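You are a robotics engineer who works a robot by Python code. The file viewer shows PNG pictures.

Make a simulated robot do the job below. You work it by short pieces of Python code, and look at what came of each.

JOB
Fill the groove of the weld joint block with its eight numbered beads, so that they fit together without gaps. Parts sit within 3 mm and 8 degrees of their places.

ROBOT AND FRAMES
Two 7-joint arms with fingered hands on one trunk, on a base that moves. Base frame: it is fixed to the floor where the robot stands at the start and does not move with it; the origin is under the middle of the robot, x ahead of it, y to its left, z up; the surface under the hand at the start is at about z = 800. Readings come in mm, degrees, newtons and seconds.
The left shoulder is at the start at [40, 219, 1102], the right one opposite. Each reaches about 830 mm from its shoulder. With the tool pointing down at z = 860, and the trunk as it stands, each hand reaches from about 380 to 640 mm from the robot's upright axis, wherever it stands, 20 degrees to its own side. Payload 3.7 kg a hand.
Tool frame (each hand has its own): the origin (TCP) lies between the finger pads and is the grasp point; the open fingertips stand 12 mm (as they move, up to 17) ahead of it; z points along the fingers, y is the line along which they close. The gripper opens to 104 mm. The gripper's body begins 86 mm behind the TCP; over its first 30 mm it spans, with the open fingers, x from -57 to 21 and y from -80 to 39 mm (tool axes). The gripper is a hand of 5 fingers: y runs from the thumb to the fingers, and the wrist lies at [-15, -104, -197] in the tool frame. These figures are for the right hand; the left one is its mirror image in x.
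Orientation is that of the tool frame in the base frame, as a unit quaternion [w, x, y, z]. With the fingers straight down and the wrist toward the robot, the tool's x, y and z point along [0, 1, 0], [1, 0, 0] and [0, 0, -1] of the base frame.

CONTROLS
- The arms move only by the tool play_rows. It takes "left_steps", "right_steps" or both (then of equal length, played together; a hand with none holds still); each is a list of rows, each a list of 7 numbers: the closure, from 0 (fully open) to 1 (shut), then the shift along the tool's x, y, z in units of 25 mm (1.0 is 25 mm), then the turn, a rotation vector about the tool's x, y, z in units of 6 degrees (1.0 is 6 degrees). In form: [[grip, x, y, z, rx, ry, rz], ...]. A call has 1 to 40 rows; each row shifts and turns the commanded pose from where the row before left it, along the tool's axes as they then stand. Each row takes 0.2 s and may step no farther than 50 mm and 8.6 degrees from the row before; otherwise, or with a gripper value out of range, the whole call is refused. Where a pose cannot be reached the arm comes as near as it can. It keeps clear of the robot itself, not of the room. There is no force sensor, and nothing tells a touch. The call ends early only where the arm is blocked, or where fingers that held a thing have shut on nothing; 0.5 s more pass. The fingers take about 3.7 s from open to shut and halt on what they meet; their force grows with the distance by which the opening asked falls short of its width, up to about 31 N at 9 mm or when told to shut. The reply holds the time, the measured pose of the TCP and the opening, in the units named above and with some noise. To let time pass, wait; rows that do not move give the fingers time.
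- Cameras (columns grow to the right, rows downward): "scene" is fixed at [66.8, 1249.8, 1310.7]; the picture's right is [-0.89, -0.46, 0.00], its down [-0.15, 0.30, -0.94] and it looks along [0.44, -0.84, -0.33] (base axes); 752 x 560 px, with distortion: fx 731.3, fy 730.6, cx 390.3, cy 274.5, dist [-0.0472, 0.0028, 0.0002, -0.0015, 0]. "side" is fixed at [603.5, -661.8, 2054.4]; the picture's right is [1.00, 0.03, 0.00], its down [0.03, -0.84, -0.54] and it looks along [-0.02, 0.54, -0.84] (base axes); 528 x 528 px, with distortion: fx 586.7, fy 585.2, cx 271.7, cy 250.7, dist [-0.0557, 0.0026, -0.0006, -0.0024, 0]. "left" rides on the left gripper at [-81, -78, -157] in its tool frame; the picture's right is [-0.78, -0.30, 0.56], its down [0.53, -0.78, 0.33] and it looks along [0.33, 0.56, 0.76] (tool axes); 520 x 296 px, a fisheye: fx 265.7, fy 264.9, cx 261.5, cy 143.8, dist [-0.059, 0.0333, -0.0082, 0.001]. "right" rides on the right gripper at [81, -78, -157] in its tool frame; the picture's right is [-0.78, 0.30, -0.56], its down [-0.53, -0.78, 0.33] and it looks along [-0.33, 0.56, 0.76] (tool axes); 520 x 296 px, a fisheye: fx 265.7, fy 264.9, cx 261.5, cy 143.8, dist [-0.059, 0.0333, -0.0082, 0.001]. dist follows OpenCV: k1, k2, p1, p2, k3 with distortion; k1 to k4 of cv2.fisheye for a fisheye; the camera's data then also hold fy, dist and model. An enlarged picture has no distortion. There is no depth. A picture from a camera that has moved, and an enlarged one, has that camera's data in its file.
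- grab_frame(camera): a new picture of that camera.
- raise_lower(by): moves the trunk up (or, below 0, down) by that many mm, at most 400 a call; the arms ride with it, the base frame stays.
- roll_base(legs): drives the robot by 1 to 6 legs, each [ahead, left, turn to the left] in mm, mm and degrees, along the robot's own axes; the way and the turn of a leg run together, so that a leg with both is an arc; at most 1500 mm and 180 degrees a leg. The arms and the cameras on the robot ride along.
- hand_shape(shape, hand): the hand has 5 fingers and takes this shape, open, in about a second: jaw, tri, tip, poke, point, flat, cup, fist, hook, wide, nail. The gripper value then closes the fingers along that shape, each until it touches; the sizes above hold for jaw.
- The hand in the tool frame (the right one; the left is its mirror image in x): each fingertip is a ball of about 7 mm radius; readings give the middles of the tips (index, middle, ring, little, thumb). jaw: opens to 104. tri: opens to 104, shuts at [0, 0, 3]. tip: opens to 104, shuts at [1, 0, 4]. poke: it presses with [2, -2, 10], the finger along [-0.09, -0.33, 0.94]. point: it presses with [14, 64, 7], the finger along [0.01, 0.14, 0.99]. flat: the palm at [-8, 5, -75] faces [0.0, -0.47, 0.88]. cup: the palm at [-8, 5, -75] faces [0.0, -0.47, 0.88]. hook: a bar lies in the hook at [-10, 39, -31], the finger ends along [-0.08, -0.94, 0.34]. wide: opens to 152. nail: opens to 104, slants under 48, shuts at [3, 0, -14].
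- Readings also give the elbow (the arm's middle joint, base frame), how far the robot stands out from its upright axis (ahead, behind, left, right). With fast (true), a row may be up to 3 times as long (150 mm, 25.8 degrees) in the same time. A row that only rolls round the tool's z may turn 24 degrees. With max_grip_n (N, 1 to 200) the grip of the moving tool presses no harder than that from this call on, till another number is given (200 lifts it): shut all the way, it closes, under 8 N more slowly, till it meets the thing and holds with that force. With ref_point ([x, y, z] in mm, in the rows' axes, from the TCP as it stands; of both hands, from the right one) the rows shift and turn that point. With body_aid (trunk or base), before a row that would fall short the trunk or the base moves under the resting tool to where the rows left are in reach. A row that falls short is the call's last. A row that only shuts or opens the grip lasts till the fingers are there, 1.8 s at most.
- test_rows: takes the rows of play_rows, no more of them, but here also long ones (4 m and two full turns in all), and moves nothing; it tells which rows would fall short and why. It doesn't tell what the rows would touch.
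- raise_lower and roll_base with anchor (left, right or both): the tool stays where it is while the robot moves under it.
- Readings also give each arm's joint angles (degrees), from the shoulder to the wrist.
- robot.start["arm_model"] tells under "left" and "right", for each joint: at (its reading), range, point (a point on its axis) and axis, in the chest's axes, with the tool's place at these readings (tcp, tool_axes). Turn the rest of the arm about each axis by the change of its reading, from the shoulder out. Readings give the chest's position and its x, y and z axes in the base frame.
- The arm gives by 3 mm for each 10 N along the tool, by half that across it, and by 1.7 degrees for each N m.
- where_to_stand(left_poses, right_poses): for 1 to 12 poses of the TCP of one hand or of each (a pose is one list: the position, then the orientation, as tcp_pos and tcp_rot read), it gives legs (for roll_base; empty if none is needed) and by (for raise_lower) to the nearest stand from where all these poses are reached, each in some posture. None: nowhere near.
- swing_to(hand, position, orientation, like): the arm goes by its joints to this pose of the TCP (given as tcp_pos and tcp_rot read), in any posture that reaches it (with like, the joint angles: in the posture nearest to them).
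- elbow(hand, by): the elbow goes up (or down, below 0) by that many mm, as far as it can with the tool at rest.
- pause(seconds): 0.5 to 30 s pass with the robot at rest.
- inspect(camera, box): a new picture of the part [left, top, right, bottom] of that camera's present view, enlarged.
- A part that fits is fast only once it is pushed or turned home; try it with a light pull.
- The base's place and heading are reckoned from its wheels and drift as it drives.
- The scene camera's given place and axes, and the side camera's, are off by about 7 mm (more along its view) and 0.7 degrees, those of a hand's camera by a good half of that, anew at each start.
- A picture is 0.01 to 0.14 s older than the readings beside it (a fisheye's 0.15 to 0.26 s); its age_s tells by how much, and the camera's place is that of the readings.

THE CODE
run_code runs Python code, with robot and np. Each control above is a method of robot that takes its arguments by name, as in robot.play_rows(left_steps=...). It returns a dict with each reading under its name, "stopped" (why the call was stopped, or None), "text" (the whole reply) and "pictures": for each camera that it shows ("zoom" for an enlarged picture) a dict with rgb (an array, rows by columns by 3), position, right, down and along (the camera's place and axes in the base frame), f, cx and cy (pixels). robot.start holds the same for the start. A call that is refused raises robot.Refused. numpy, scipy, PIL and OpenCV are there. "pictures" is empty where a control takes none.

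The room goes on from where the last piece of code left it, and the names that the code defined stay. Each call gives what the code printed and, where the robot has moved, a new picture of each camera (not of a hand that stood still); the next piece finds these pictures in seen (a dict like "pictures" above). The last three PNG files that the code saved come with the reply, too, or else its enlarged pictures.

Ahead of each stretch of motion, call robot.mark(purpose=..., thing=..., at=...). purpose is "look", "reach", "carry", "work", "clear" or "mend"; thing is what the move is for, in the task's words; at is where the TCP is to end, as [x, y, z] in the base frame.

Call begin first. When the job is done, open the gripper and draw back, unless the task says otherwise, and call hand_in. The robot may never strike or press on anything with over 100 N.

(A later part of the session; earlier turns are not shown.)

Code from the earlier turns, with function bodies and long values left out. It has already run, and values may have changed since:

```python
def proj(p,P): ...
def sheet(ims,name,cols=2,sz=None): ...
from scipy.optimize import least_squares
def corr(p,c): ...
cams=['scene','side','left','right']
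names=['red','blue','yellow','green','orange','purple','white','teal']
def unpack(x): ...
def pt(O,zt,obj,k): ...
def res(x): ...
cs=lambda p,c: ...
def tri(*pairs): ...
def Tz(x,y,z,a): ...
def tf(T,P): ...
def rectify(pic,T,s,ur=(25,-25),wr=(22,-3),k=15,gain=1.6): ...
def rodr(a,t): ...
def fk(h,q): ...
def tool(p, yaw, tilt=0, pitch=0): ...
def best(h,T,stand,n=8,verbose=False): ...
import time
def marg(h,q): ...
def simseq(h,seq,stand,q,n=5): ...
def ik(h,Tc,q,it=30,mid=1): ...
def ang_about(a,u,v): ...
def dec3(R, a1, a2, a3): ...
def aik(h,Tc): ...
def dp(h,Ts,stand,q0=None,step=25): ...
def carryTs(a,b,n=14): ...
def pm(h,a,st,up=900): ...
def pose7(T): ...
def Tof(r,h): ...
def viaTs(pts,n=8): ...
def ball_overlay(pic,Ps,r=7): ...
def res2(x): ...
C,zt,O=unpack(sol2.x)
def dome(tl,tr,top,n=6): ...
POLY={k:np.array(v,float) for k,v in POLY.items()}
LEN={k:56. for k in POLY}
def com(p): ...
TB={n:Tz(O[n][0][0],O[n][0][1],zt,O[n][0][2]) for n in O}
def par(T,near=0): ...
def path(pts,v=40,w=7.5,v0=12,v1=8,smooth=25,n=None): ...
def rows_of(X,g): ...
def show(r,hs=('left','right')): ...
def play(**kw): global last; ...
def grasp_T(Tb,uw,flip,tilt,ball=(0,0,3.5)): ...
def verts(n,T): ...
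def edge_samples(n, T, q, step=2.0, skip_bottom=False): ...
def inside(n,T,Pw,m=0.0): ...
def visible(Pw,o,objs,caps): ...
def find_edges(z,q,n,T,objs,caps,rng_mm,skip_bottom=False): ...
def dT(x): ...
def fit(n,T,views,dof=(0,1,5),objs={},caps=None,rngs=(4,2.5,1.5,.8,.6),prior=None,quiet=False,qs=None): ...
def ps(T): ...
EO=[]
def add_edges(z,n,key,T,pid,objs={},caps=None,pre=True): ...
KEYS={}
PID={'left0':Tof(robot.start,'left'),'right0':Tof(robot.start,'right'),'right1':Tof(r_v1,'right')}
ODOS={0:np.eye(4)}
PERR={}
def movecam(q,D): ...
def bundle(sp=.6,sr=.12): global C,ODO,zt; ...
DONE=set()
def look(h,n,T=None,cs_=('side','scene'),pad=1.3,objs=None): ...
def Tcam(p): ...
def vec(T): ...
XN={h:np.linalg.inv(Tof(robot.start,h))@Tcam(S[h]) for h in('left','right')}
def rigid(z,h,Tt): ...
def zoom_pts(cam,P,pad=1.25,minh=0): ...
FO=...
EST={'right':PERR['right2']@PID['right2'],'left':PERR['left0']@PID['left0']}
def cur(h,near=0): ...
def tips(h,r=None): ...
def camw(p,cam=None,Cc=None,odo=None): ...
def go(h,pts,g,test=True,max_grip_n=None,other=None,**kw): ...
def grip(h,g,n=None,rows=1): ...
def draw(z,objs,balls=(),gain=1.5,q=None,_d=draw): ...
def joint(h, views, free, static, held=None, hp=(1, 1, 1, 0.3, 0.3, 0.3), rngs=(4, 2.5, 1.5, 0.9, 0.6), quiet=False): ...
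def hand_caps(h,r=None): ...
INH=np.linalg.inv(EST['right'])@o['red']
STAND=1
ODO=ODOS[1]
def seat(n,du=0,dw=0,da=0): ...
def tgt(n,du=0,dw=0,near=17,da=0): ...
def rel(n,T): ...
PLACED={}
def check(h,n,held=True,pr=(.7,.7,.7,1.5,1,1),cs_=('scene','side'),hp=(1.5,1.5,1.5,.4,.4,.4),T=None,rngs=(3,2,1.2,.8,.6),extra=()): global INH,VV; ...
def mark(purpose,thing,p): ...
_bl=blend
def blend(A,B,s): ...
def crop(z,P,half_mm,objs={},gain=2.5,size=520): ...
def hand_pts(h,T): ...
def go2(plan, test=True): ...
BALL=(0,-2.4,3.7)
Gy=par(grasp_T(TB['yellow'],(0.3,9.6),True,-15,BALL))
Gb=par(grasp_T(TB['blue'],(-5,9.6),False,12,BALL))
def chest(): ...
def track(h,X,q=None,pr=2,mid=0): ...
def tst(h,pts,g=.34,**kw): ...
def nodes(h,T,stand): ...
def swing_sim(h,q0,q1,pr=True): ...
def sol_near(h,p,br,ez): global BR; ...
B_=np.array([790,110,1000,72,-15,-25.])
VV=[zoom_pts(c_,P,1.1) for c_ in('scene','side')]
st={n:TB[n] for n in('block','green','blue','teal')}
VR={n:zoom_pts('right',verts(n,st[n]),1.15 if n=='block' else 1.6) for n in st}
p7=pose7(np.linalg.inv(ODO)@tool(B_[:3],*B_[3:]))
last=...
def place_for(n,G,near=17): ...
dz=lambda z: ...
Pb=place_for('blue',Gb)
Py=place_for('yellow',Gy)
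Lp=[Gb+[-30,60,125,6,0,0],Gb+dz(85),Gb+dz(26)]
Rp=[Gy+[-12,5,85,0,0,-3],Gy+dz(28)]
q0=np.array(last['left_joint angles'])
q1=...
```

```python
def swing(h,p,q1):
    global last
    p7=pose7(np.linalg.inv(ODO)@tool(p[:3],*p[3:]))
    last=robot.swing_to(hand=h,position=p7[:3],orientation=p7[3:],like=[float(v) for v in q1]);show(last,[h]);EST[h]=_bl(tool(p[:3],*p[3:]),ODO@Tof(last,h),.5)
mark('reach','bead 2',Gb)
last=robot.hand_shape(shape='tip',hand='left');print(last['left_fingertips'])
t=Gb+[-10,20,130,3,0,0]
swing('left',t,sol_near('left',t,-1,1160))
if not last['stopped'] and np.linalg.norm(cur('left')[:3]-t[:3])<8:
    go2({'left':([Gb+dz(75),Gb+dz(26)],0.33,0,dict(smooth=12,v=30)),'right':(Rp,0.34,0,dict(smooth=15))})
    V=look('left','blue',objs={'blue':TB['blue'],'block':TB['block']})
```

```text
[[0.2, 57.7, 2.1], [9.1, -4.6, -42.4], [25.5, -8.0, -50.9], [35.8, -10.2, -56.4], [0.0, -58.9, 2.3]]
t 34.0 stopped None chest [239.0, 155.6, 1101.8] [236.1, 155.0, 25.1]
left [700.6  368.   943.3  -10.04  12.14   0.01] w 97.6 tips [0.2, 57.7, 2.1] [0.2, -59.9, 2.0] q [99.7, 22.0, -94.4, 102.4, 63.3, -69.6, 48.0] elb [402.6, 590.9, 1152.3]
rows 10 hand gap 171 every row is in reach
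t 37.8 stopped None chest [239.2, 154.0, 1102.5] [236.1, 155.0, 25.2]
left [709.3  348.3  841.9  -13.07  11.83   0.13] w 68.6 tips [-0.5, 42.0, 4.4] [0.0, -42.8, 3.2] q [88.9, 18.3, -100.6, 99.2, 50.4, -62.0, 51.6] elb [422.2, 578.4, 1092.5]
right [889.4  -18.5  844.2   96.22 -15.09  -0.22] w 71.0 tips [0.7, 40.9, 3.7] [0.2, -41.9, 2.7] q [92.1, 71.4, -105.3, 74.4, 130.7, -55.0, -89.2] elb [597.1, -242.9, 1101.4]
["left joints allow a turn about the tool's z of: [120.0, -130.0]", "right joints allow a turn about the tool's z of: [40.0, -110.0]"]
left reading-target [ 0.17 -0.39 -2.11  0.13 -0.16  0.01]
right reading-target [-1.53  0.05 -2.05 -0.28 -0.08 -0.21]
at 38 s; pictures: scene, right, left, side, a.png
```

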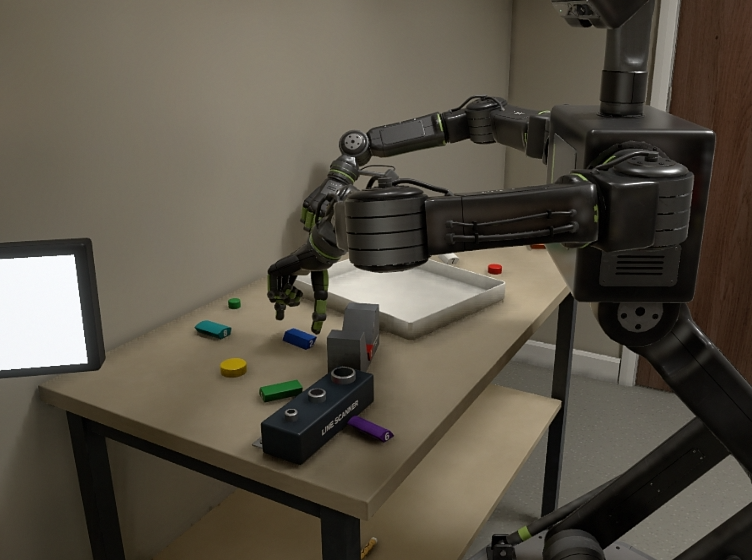

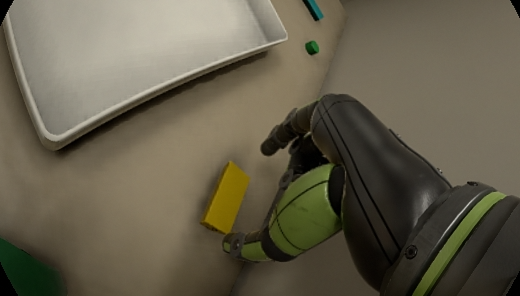

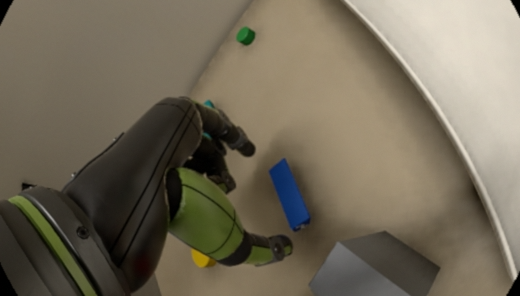

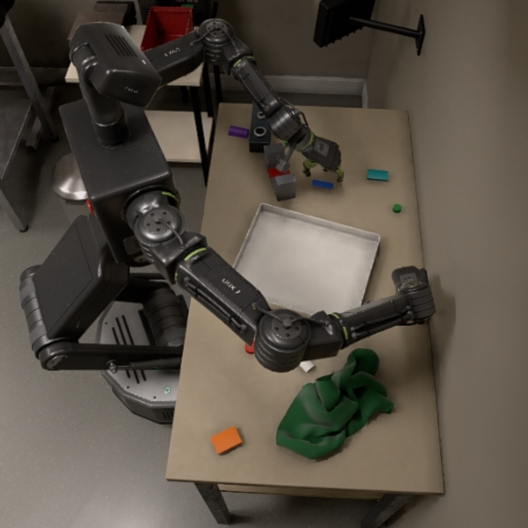

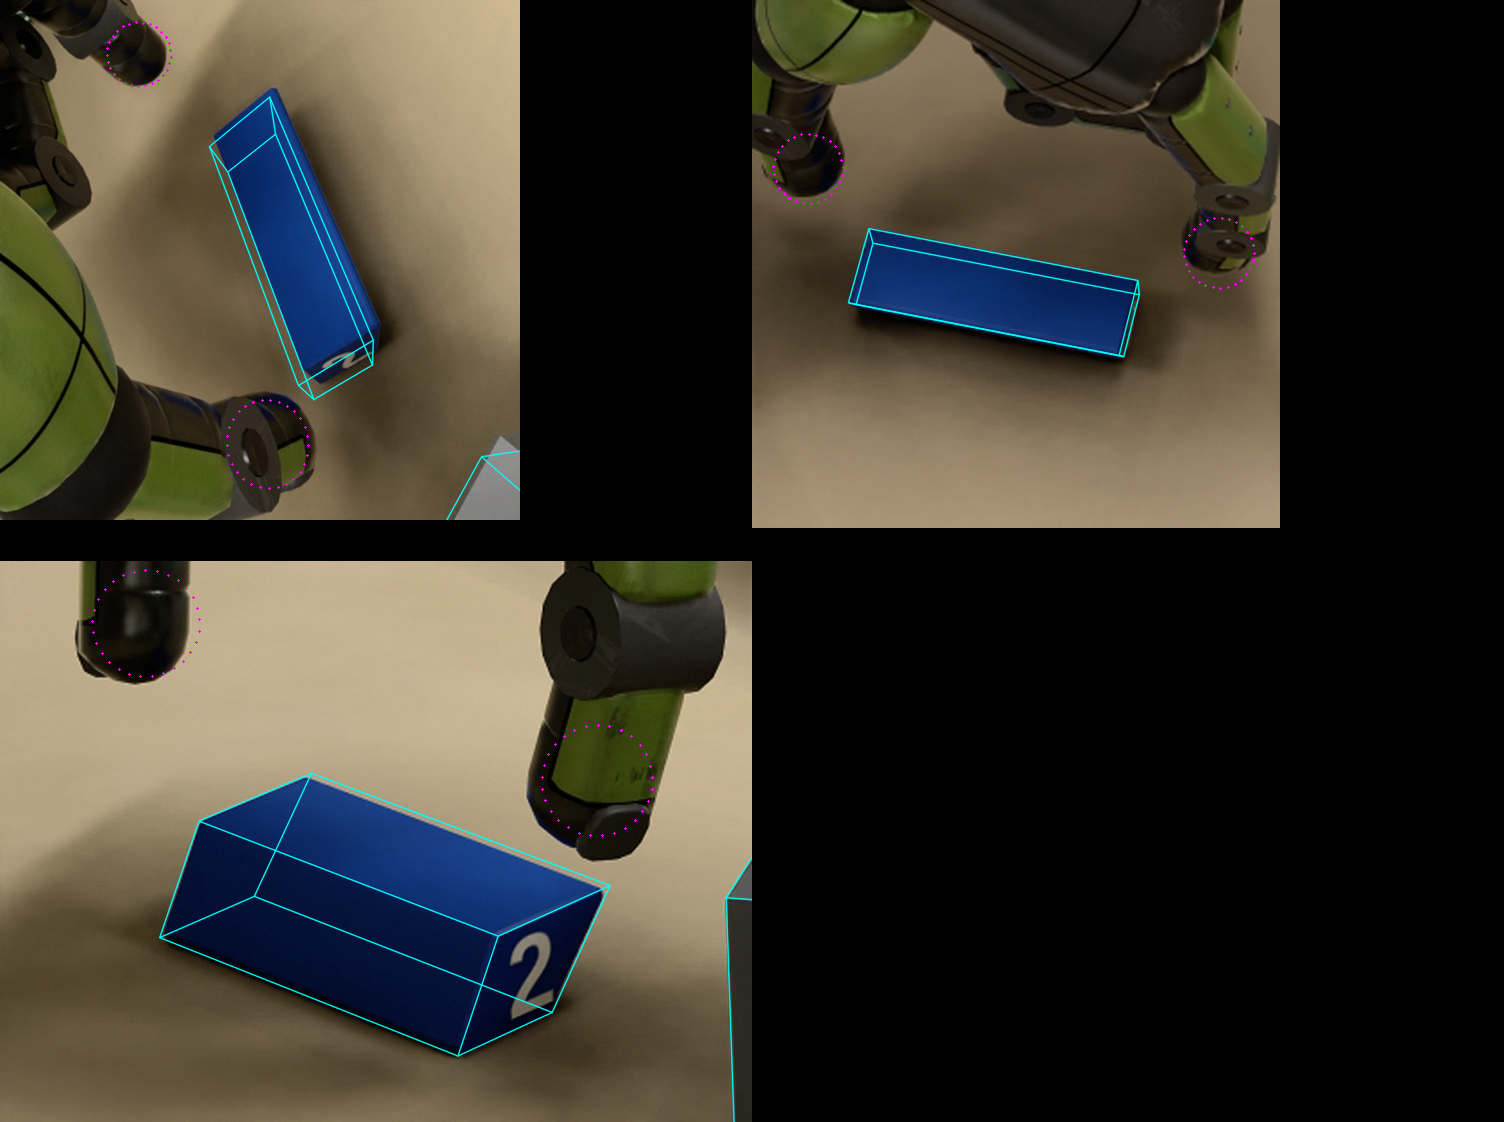

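```python
def addviews(h,pid,ns,st,hp=(3,3,3,.5,.5,.5)):
    Vs={n:zoom_pts(h,verts(n,st[n]),1.05 if n=='block' else 1.6) for n in ns}
    joint(h,list(Vs.values()),{},st,hp=hp,rngs=(5,4,2.5,1.5,.9,.6));PID[pid]=Tof(last,h)
    for n,z in Vs.items():
        if n not in PLACED:add_edges(z,n,n,TB[n],pid,objs=st,pre=False)
    return Vs
def statics(): s={k:v for k,v in TB.items() if k not in DONE};s.update(PLACED);return s
tp=tf(Tof(last,'left'),np.array(last['left_fingertips'])[[0,4]])
for z,i,uv in[(V[0],0,(136,55)),(V[0],1,(268,440)),(V[1],0,(466,241)),(V[1],1,(51,158)),(V[2],0,(137,71)),(V[2],1,(592,229))]:FO.append(dict(z=z,P=tp[i],uv=np.array(uv,float),pid='left5',stand=1))
zb_=zoom_pts('left',tf(TB['block'],[(25,-70,70),(25,-42,70),(25,-70,0),(-15,-70,70)]),1.2)
VL=addviews('left','left5',['blue'],statics());joint('left',[VL['blue'],zb_],{},statics(),hp=(2,2,2,.4,.4,.4));add_edges(zb_,'block','block',TB['block'],'left5',objs=statics(),pre=False)
VRy=addviews('right','right5',['yellow'],statics())
sheet([draw(z,statics()) for z in(VL['blue'],zb_,VRy['yellow'])],'a.png',cols=3)
def shapeW(n,P):
    p=POLY[n];k=len(p);W=np.zeros((len(P),k));best=np.full(len(P),1e9)
    for i in range(k):
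        a,b=p[i],p[(i+1)%k];t=np.clip((P[:,1:]-a)@(b-a)/((b-a)@(b-a)),0,1);d=np.linalg.norm(P[:,1:]-a-t[:,None]*(b-a),axis=1);u=d<best;best[u]=d[u];W[u]=0;W[u,i]=1-t[u];W[u,(i+1)%k]=t[u]
    return W
POLY0={k:v.copy() for k,v in POLY.items()};LEN0={k:56. for k in names};LEN0['block']=50.
def basis(n):
    k=len(POLY[n]);B=[]
    def mk(d):
        b=np.zeros((k,2))
        for (i,j),v in d.items():b[i,j]=v
        B.append(b)
    if n=='block':
        mk({(0,0):1,(7,0):1,(1,0):-1,(2,0):-1});mk({(i,1):1 for i in(2,3,6,7)});mk({(4,1):1,(5,1):1})
        for i in(3,4,5,6):mk({(i,0):1})
    else:
        t=np.linspace(0,1,k-2);mk({(0,0):1,(1,0):-1});mk({(2+i,0):1-t[i] for i in range(k-2)});mk({(2+i,0):t[i] for i in range(k-2)});mk({(2+i,1):1 for i in range(k-2)})
        if k>4:mk({(2+i,1):4*t[i]*(1-t[i]) for i in range(k-2)})
    return np.array(B)
def bundle(sp=1.1,sr=.22):
    global C,zt,ODO
    keys=list(KEYS);pids=list(PID);sts=[s for s in ODOS if s];Bs={n:basis(n) for n in POLY};ns=sum(len(b)+1 for b in Bs.values())
    x0=np.r_[np.concatenate([C[c] for c in cams]),zt,0.,np.concatenate([ps(KEYS[k])[[0,1,3]] for k in keys]),np.concatenate([vec(np.linalg.inv(PID[p])@PERR[p]@PID[p]) if p in PERR else np.zeros(6) for p in pids]),np.zeros(6*len(sts)+ns)]
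    ctr=Tz(600,200,800,0);nm=lambda k:k.rstrip('0123456789')
    for o in EO:o['W']=shapeW(nm(o['key']),o['m']['P'])
    def un(x):
        Cc={c:x[6*i:6*i+6] for i,c in enumerate(cams)};i=26;K={};E={};D={0:np.eye(4)};Sh={}
        for k in keys:K[k]=Tz(x[i],x[i+1],x[24],x[i+2]);i+=3
        for p in pids:E[p]=PID[p]@dT(x[i:i+6])@np.linalg.inv(PID[p]);i+=6
        for s in sts:D[s]=ctr@dT(x[i:i+6])@np.linalg.inv(ctr)@ODOS[s];i+=6
        for n,b in Bs.items():Sh[n]=(np.tensordot(x[i:i+len(b)],b,1),x[i+len(b)]);i+=len(b)+1
        return Cc,K,E,D,Sh
    def warp(o,Sh):
        n=nm(o['key']);dv,dl=Sh[n];P=o['m']['P'];return np.c_[P[:,0]*(1+dl/LEN[n]),P[:,1:]+o['W']@dv]
    def f(x,det=False):
        Cc,K,E,D,Sh=un(x);R=[]
        for o in EO:
            z=o['z'];m=o['m'];q=corr(z,Cc[z['cam']])
            if z['cam'] in XN:q=movecam(q,D[o['stand']]@E[o['pid']])
            r=((proj(q,tf(K[o['key']],warp(o,Sh)))-m['uv'])*m['n']).sum(1)
            if det and np.sqrt((r**2).mean())/m['k']>.33:print('  ',o['key'],z['cam'],o['pid'],round(np.sqrt((r**2).mean())/m['k'],2))
            R.append(r*m['w']/max(.5,m['k']*.15)*np.sqrt(12/len(r)))
        for o in FO:
            z=o['z'];q=corr(z,Cc[z['cam']]);P=o['P'] if z['cam'] in XN else tf(D[o['stand']]@E[o['pid']],o['P'])[0]
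            R.append((proj(q,P)[0]-o['uv'])*((P-q['position'])@q['along'])/q['f']/0.9)
        for c in cams:R.append(Cc[c]/(np.array([5,5,10,.45,.45,.45])*(1 if c in('scene','side') else .55)))
        i=26+3*len(keys);R.append((x[i:i+6*len(pids)].reshape(-1,6)/([sp]*3+[sr]*3)).ravel());R.append([x[25]])
        for n in Sh:R.append((POLY[n]+Sh[n][0]-POLY0[n]).ravel()/.7);R.append([(LEN[n]+Sh[n][1]-LEN0[n])/.25])
        for s in sts:
            p=ps(np.linalg.inv(ctr)@D[s]@ctr);R.append([p[2]/.7,p[4]/.04,p[5]/.04])
        return np.concatenate(R)
    s=least_squares(f,x0,loss='soft_l1',x_scale='jac',max_nfev=14);C,K,E,D,Sh=un(s.x);zt=s.x[24];f(s.x,True);KEYS.update(K);ODOS.update(D);ODO=ODOS[STAND];PERR.update(E)
    for o in EO:o['m']['P']=warp(o,Sh)
    for n in Sh:POLY[n]=POLY[n]+Sh[n][0];LEN[n]+=Sh[n][1];p=POLY[n];print(n,round(LEN[n],2),(p if len(p)<9 else p[[0,1,2,5,8]]).round(1).tolist())
    print(C,'zt',round(zt,2))
    for p in pids[-5:]:print(p,(E[p]@PID[p])[:3,3]-PID[p][:3,3],ps(E[p])[3:])
    for st in sts:print('odo',ps(np.linalg.inv(ctr)@D[st]@ctr))
    Bo=TB['block'].copy()
    for k in keys:
        if k in TB and k not in DONE:TB[k]=K[k]
    for k in PLACED:PLACED[k]=TB['block']@np.linalg.inv(Bo)@PLACED[k]
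t0=time.time();bundle();print(time.time()-t0)
for h in EST:
    print(h,par(EST[h]));EST[h]=ODO@PERR[h+'5']@PID[h+'5'];print(par(EST[h]))
```

```text
hand [ 3.16 -1.19  1.82  0.14 -0.28  0.05] sd [0.33 0.3  0.83 0.23 0.29 0.21]
[('left', 'block', 7), ('left', 'blue', 121)]
hand [ 0.05 -0.16 -0.03 -0.05 -0.11 -0.15] sd [0.19 0.11 0.41 0.11 0.14 0.08]
[('left', 'block', 7), ('left', 'blue', 123), ('left', 'block', 80), ('left', 'blue', 31), ('left', 'red', 30)]
hand [ 0.11  2.94  1.25  0.01  0.1  -0.13] sd [0.33 0.3  0.67 0.42 0.41 0.27]
[('right', 'yellow', 163)]
   purple left left0 0.38
red 56.25 [[6.1, 0.0], [-5.9, 0.0], [-18.5, 16.1], [12.2, 16.1]]
blue 56.09 [[9.3, 0.0], [-7.5, 0.0], [-18.9, 14.1], [1.7, 14.1]]
yellow 56.31 [[7.0, 0.0], [-7.6, 0.0], [-13.1, 14.1], [14.4, 14.1]]
green 56.07 [[13.6, 0.0], [-14.6, 0.0], [-6.1, 14.4], [19.8, 14.4]]
orange 56.23 [[10.5, 0.0], [-9.2, 0.0], [-20.4, 14.2], [19.5, 14.2]]
purple 56.21 [[9.7, 0.0], [-10.5, 0.0], [-2.0, 11.5], [8.6, 15.6], [19.2, 11.5]]
white 56.21 [[12.1, 0.0], [-10.9, 0.0], [-19.5, 11.4], [-7.0, 15.7], [5.5, 11.4]]
teal 56.31 [[11.1, 0.0], [-11.2, 0.0], [-15.9, 11.5], [0.9, 15.8], [17.6, 11.5]]
block 49.76 [[69.7, 0.0], [-69.7, 0.0], [-69.7, 70.4], [-42.0, 70.4], [4.9, 11.3], [17.0, 11.3], [40.5, 70.4], [69.7, 70.4]]
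{'scene': array([ 4.68, -1.57, -8.62, -0.21,  0.01,  0.14]), 'side': array([-4.8 ,  1.9 , 10.93, -0.09, -0.08,  0.17]), 'left': array([ 3.34,  0.94,  0.62, -0.09,  0.33,  0.18]), 'right': array([ 3.94,  2.16, -2.75, -0.07, -0.09, -0.12])} zt 801.28
right3 [ 0.19 -2.16  1.26] [-0.08  0.06  0.06]
left3 [ 1.81 -3.56  0.38] [-0.04  0.03  0.04]
right4 [0.73 0.9  0.01] [-0.   -0.05 -0.03]
left5 [-0.19  0.48 -0.6 ] [-0.    0.08 -0.09]
right5 [-1.42  0.9  -1.  ] [ 0.04  0.1  -0.03]
odo [-5.82 -0.26 -0.09  0.67  0.02  0.01]
7.4246485233306885
right [886.66 -13.84 841.61  96.91 -14.93  -0.04]
[884.7  -14.48 842.94  96.93 -14.97  -0.22]
left [702.56 351.75 839.68 -12.27  11.54   0.12]
[701.55 349.77 841.2  -12.42  11.73   0.22]
at 38 s; pictures: a.png
```

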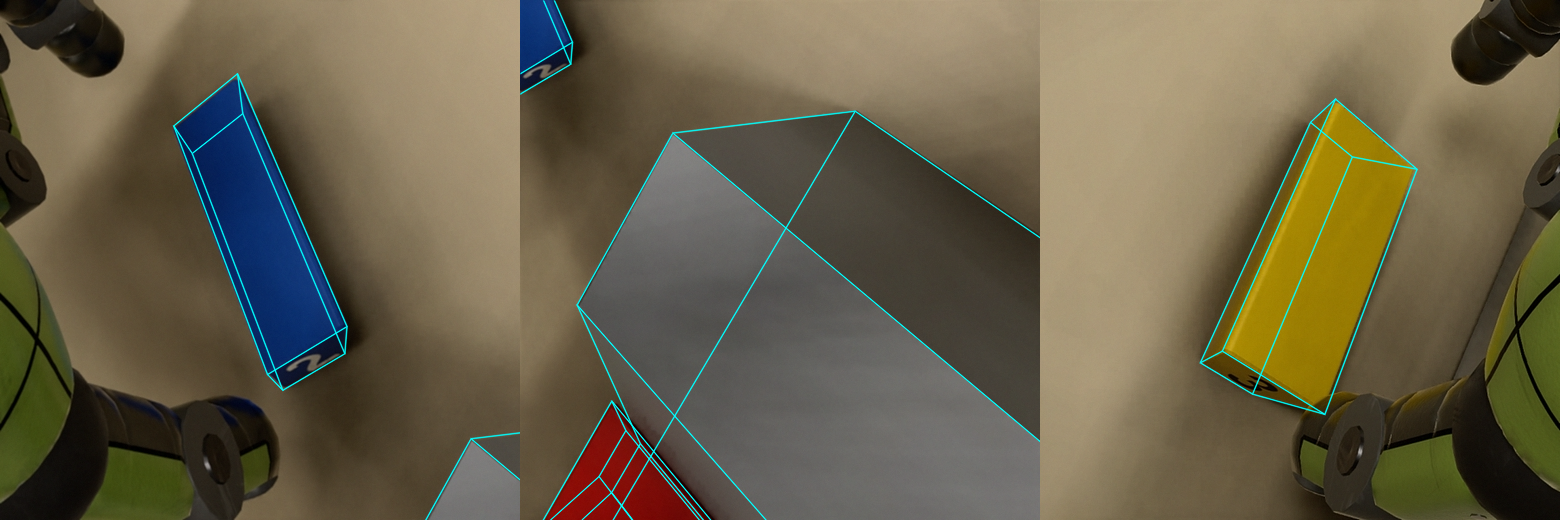

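```python
SEAT={'red':(10.85,11.4,0),'blue':(-0.5,27.6,0),'yellow':(15.85,27.6,180),'green':(15.3,41.8,0),'orange':(-9.95,41.8,0),'purple':(-20.8,56.1,180),'white':(0.6,56.1,0),'teal':(23.6,56.1,180)}
PLACED['red']=seat('red')
NUM={n:'bead %d'%(i+1) for i,n in enumerate(names)}
def locate(h,n,extra=(),hp=(1.5,1.5,.8,.3,.3,.4)):
    global VV
    s=statics();P=np.r_[verts(n,TB[n]),tips(h)]
    VV=[zoom_pts(h,P,1.15)]+[zoom_pts(h,e,1.2) for e in extra]
    joint(h,VV,{},s,hp=hp);b=tf(np.linalg.inv(TB[n]),tips(h));print('tips on bead',b.ravel())
    VV+=[zoom_pts(c,P,1.3) for c in('side','scene')]
    sheet([draw(z,s,tips(h))[:528,(z['rgb'].shape[1]-520)//2:][:,:520] for z in [VV[0]]+VV[-2:]],'a.png',cols=3);return b
Gb=par(grasp_T(TB['blue'],(-5.3,10),False,12,BALL));print(Gb)
mark('reach','bead 2',Gb)
go('left',[Gb],0.33,v=10,v0=8,v1=4)
b=locate('left','blue',extra=[tf(TB['block'],[(25,-70,70),(25,-42,70),(25,-70,0)])])
```

```text
[702.35 346.32 814.9  -12.39  12.     0.  ]
t 38.7 stopped None chest [239.2, 154.0, 1102.5] [236.1, 155.0, 25.2]
left [709.4  344.6  813.8  -13.12  12.12  -0.24] w 68.6 tips [-0.5, 42.0, 4.4] [0.0, -42.8, 3.2] q [85.8, 17.3, -101.9, 97.8, 46.2, -60.9, 53.2] elb [421.3, 571.2, 1077.3]
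["left joints allow a turn about the tool's z of: [120.0, -130.0]"]
left rows 3 reading-target (tool axes) [-1.03 -0.31  1.02 -0.23  0.13  0.07]
hand [ 2.81  0.08 -1.39 -0.15  0.12  0.05] sd [0.3  0.25 0.6  0.17 0.17 0.14]
[('left', 'blue', 103), ('left', 'block', 50), ('left', 'blue', 41)]
tips on bead [ 44.49  -3.23  11.25 -40.31  -2.88  12.33]
at 39 s; pictures: scene, left, side, a.png
```

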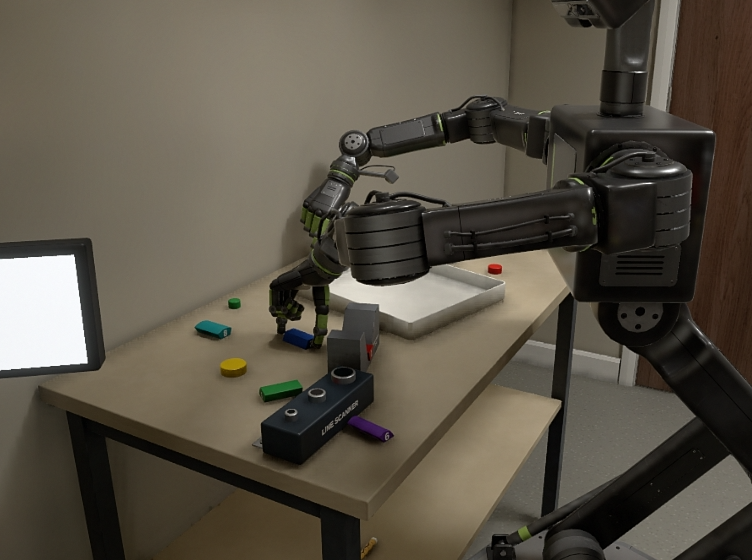

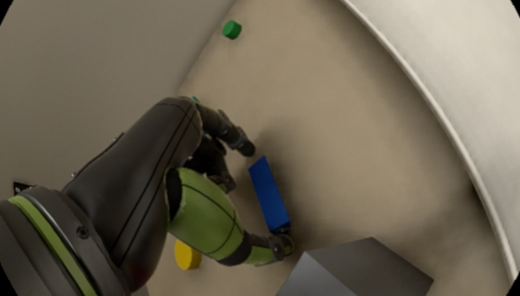

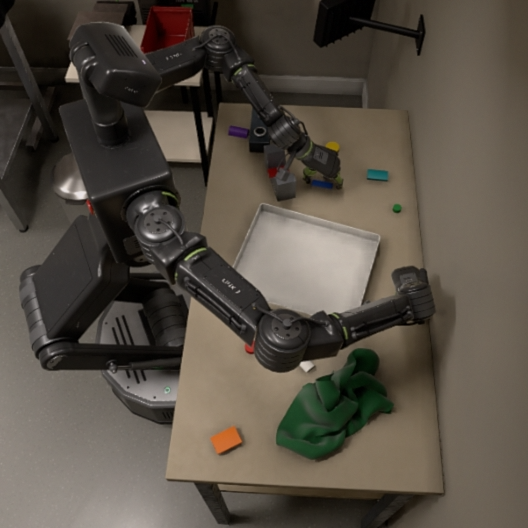

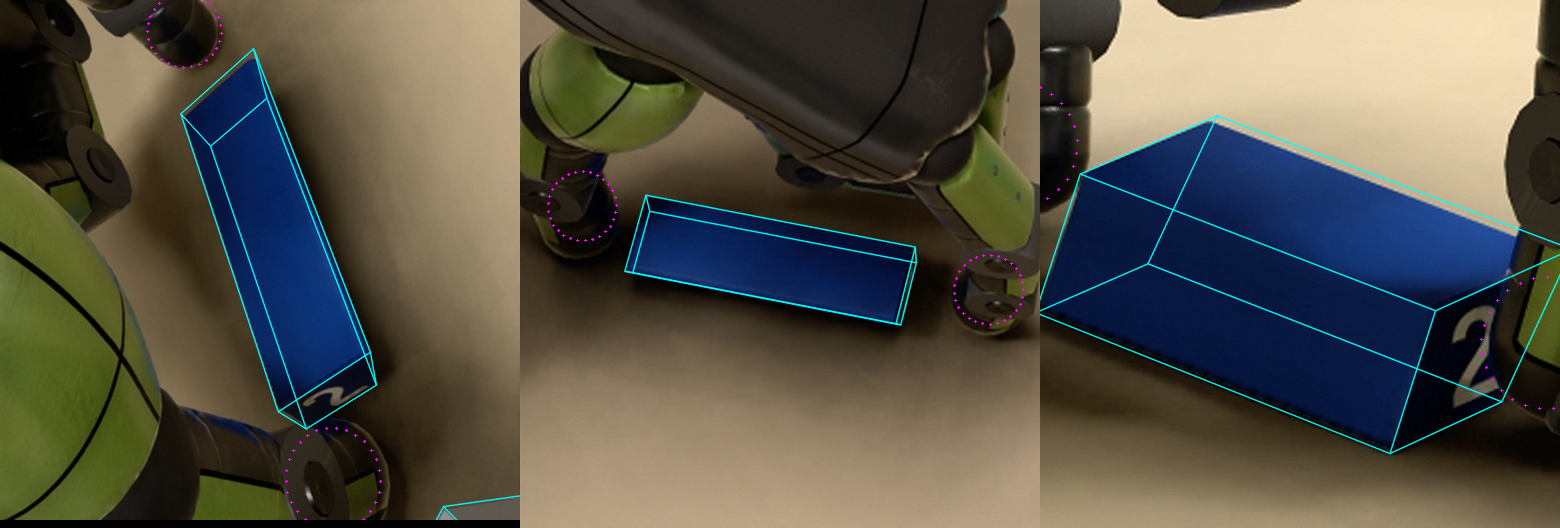

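```python
_ro=rows_of
def rows_of(X,g):
    r=_ro(X,g);return r+[[r[-1][0],0,0,0,0,0,0]]*min(2,40-len(r)) if SETTLE else r
SETTLE=True
EST['left']=tool(Gb[:3],*Gb[3:])
def pinch(h,n,extra=(),force=10):
    global INH,VV
    grip(h,1,force);DONE.add(n);s=statics();P=np.r_[verts(n,TB[n]),tips(h)]
    VV=[zoom_pts(c,P,1.2) for c in(h,'side','scene')]+[zoom_pts(h,e,1.2) for e in extra]
    o=joint(h,VV,{n:(TB[n],[2,.5,.3,1,.5,1.])},s,hp=(1,1,1,.25,.25,.3),rngs=(3,2,1.2,.8,.6))
    INH=np.linalg.inv(EST[h])@o[n];print('tips on bead',tf(np.linalg.inv(o[n]),tips(h)).ravel())
    sheet([draw(z,o,tips(h),gain=1.8) for z in VV[:4]],'a.png',cols=2)
pinch('left','blue',extra=[tf(TB['block'],[(25,-70,70),(25,-42,70),(25,-70,0)])])
```

```text
t 40.2 stopped None chest [239.2, 154.0, 1102.5] [236.1, 155.0, 25.2]
left [709.3  344.7  813.6  -13.12  12.12  -0.24] w 51.0 tips [-0.2, 32.9, 3.6] [-0.1, -32.6, 3.5] q [85.7, 17.4, -101.9, 97.8, 46.1, -60.9, 53.3] elb [421.3, 571.2, 1077.3]
["left joints allow a turn about the tool's z of: [120.0, -130.0]"]
hand [ 0.38 -0.23  0.24 -0.07  0.08 -0.15] sd [0.31 0.29 0.57 0.17 0.17 0.17]
blue [ 3.16 -0.09  0.32  0.34 -0.07 -0.03] sd [0.21 0.09 0.1  0.39 0.28 0.27]
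[('left', 'blue', 72), ('side', 'blue', 78), ('scene', 'blue', 97), ('left', 'block', 51), ('left', 'blue', 14)]
tips on bead [ 31.92  -4.9    9.61 -33.58  -5.01   9.69]
at 40 s; pictures: scene, left, side, a.png
```

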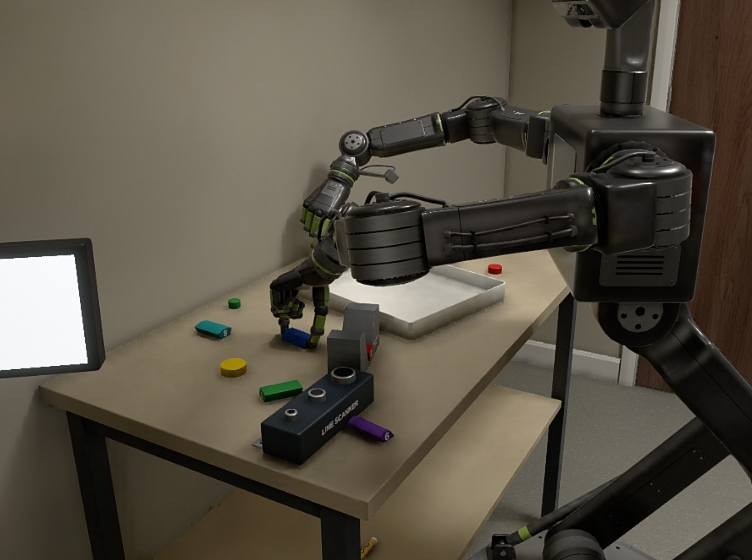

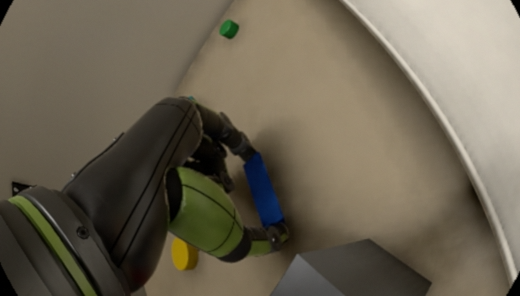

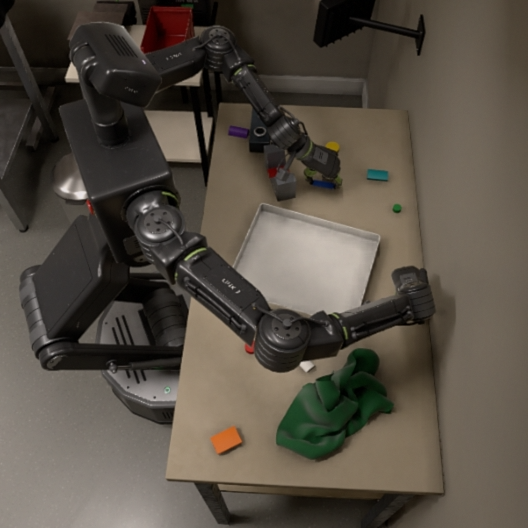

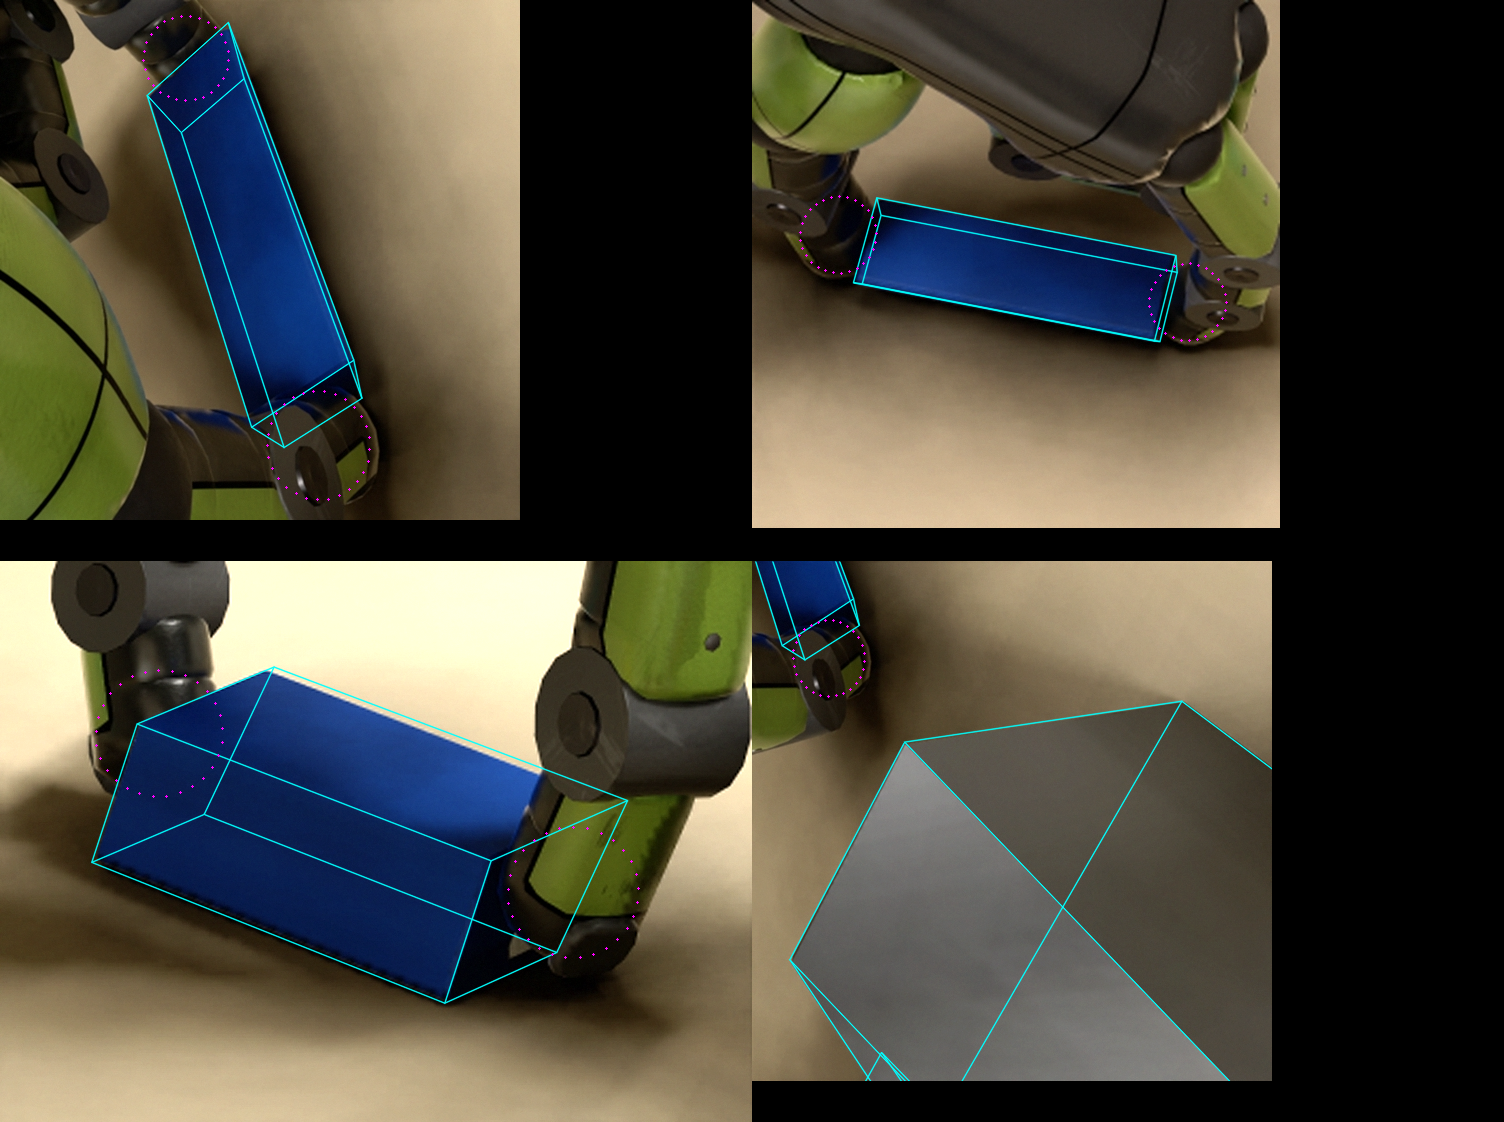

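```python
BALLS={'left':(0,.7,3.6),'right':(0,-2.6,3.6)}
c=cur('left');mark('carry','bead 2',tgt('blue'))
go('left',[c+dz(92),tgt('blue',2,64),tgt('blue',1.5,8)],1,v0=5,v=30,v1=5,smooth=10)
Tq=check('left','blue')
```

```text
t 43.5 stopped None chest [238.7, 154.7, 1101.1] [236.1, 155.0, 25.2]
left [592.2  360.4  849.8   15.93  11.73   0.08] w 50.9 tips [-0.2, 32.9, 3.6] [-0.1, -32.6, 3.5] q [91.5, 20.6, -102.8, 122.6, 48.1, -92.3, 92.2] elb [412.7, 584.8, 1103.5]
["left joints allow a turn about the tool's z of: [240.0, -90.0]"]
left rows 12 reading-target (tool axes) [-1.64 -0.51 -0.04  0.04  0.02  0.46]
hand [-0.38 -0.51 -0.06  0.27  0.45  0.31] sd [0.12 0.18 0.26 0.16 0.14 0.14]
blue [ 0.31  0.68 -0.23 -0.54 -0.38  0.17] sd [0.26 0.19 0.24 0.5  0.33 0.33]
[('left', 'block', 138), ('left', 'red', 44), ('left', 'blue', 72), ('left', 'block', 58), ('left', 'red', 54), ('left', 'blue', 72), ('scene', 'block', 164), ('scene', 'green', 19), ('scene', 'red', 53), ('scene', 'blue', 59), ('side', 'block', 160), ('side', 'green', 43), ('side', 'red', 37), ('side', 'blue', 34)]
tips on bead [ 31.62  -5.7    9.62 -33.87  -5.61  10.13]
REL (a,u,w, roll,pitch,yaw) [-0.34  1.44  7.68 -0.09 -0.01 -0.18]
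at 43 s; pictures: scene, left, side, a.png
```

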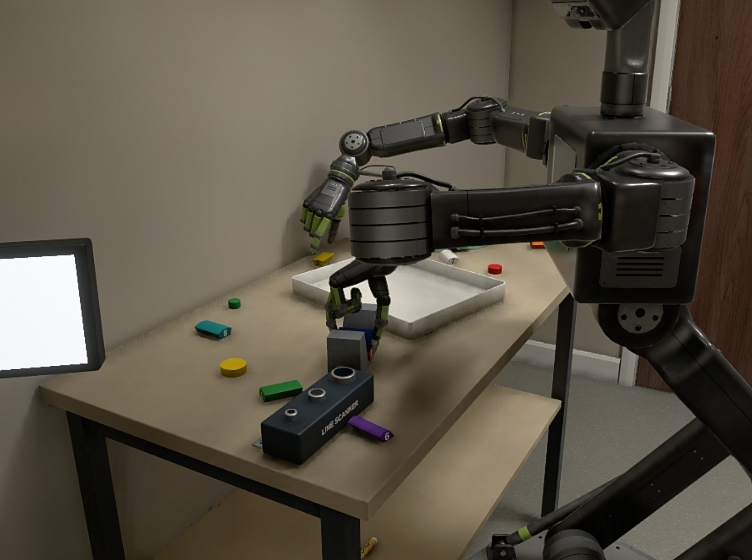

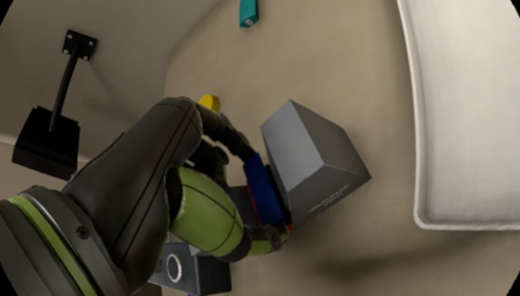

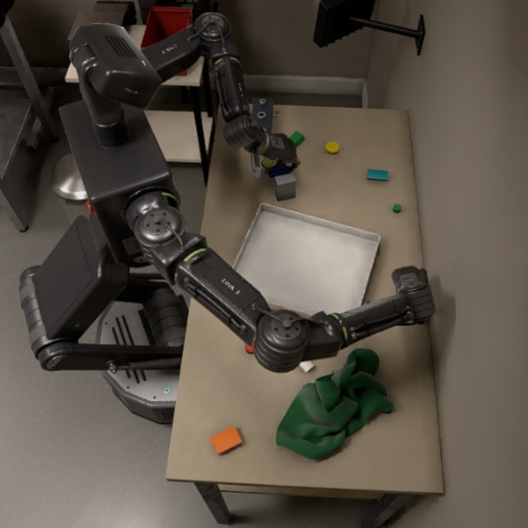

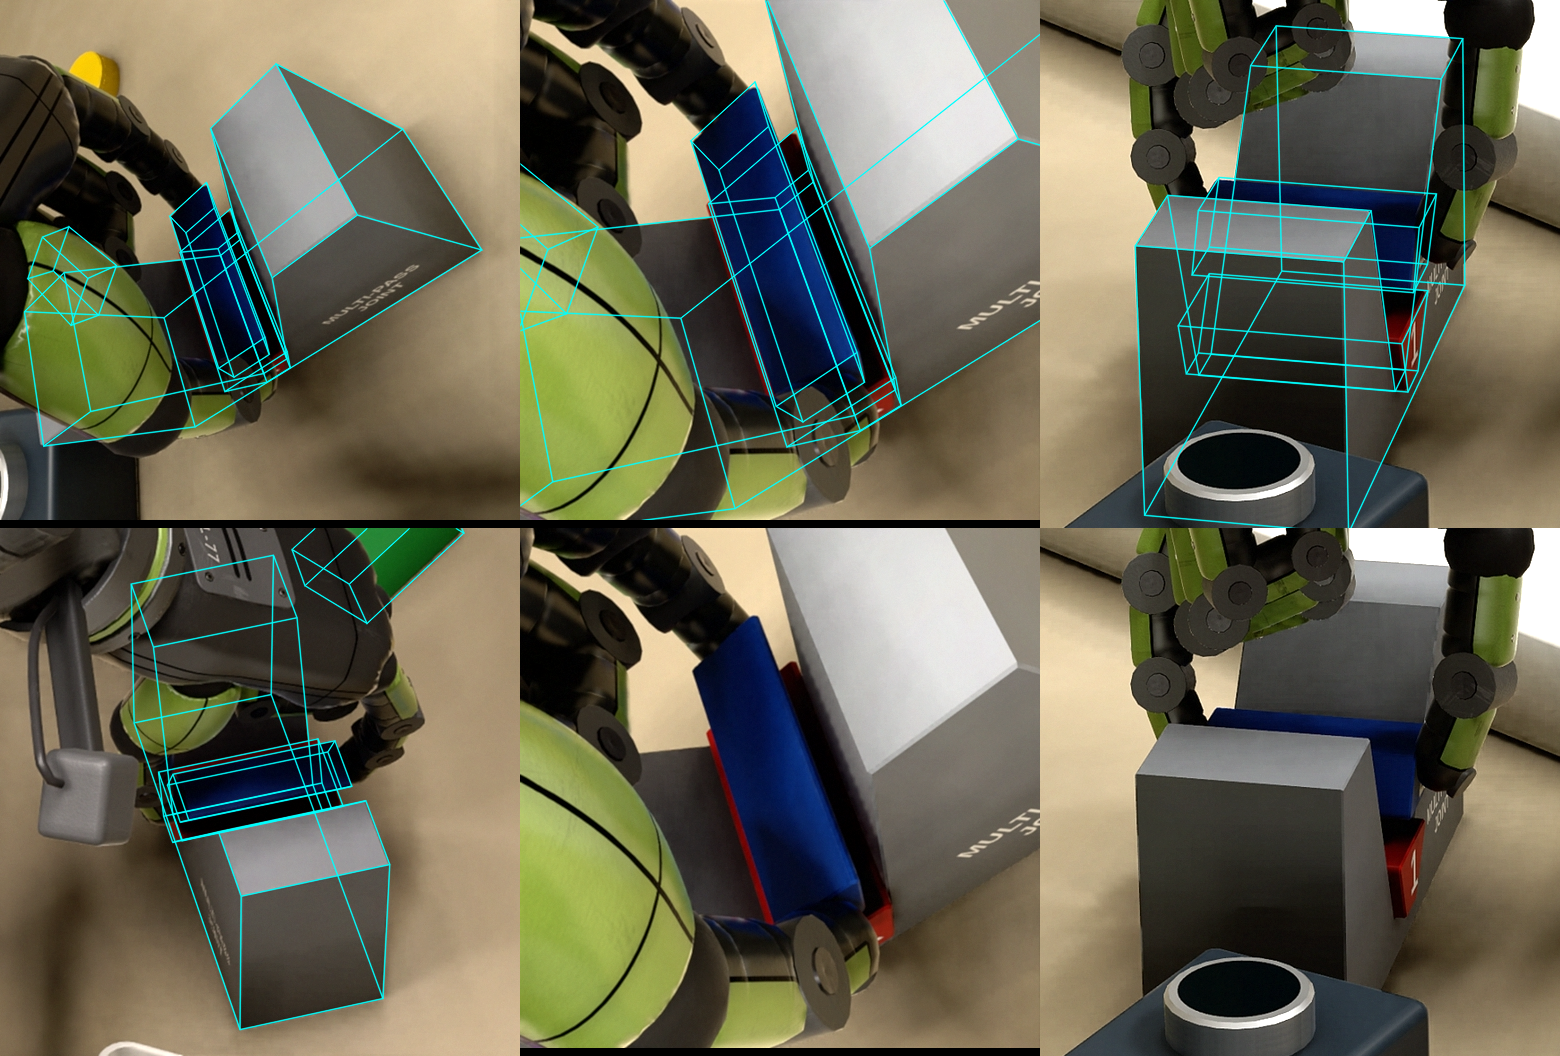

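```python
mark('carry','bead 2',tgt('blue'))
go('left',[tgt('blue',-0.4,0)],1,v=4,v0=4,v1=2.5)
Tq=check('left','blue')
```

```text
t 44.6 stopped None chest [238.5, 154.7, 1101.1] [236.1, 155.0, 25.2]
left [593.2  359.8  841.3   16.29  11.84  -0.3 ] w 50.5 tips [-0.2, 32.9, 3.6] [-0.1, -32.6, 3.5] q [90.6, 19.8, -103.5, 122.0, 46.9, -92.5, 92.9] elb [418.6, 581.5, 1099.7]
["left joints allow a turn about the tool's z of: [240.0, -90.0]"]
left rows 3 reading-target (tool axes) [-0.05  0.57  1.03 -0.6  -0.41 -0.14]
hand [ 0.24  0.81 -0.25 -0.18 -0.47 -0.15] sd [0.12 0.18 0.27 0.16 0.13 0.15]
blue [-0.4  -0.29  1.04  1.17 -0.23 -0.69] sd [0.26 0.2  0.25 0.49 0.36 0.33]
[('left', 'block', 124), ('left', 'red', 22), ('left', 'blue', 70), ('left', 'block', 48), ('left', 'red', 22), ('left', 'blue', 70), ('scene', 'block', 157), ('scene', 'green', 19), ('scene', 'red', 49), ('scene', 'blue', 53), ('side', 'block', 156), ('side', 'green', 48), ('side', 'red', 30), ('side', 'blue', 41)]
tips on bead [ 32.04  -5.     8.47 -33.45  -5.69   9.25]
REL (a,u,w, roll,pitch,yaw) [ 0.43 -0.55  1.32  0.71 -0.44 -0.58]
at 45 s; pictures: scene, left, side, a.png
```

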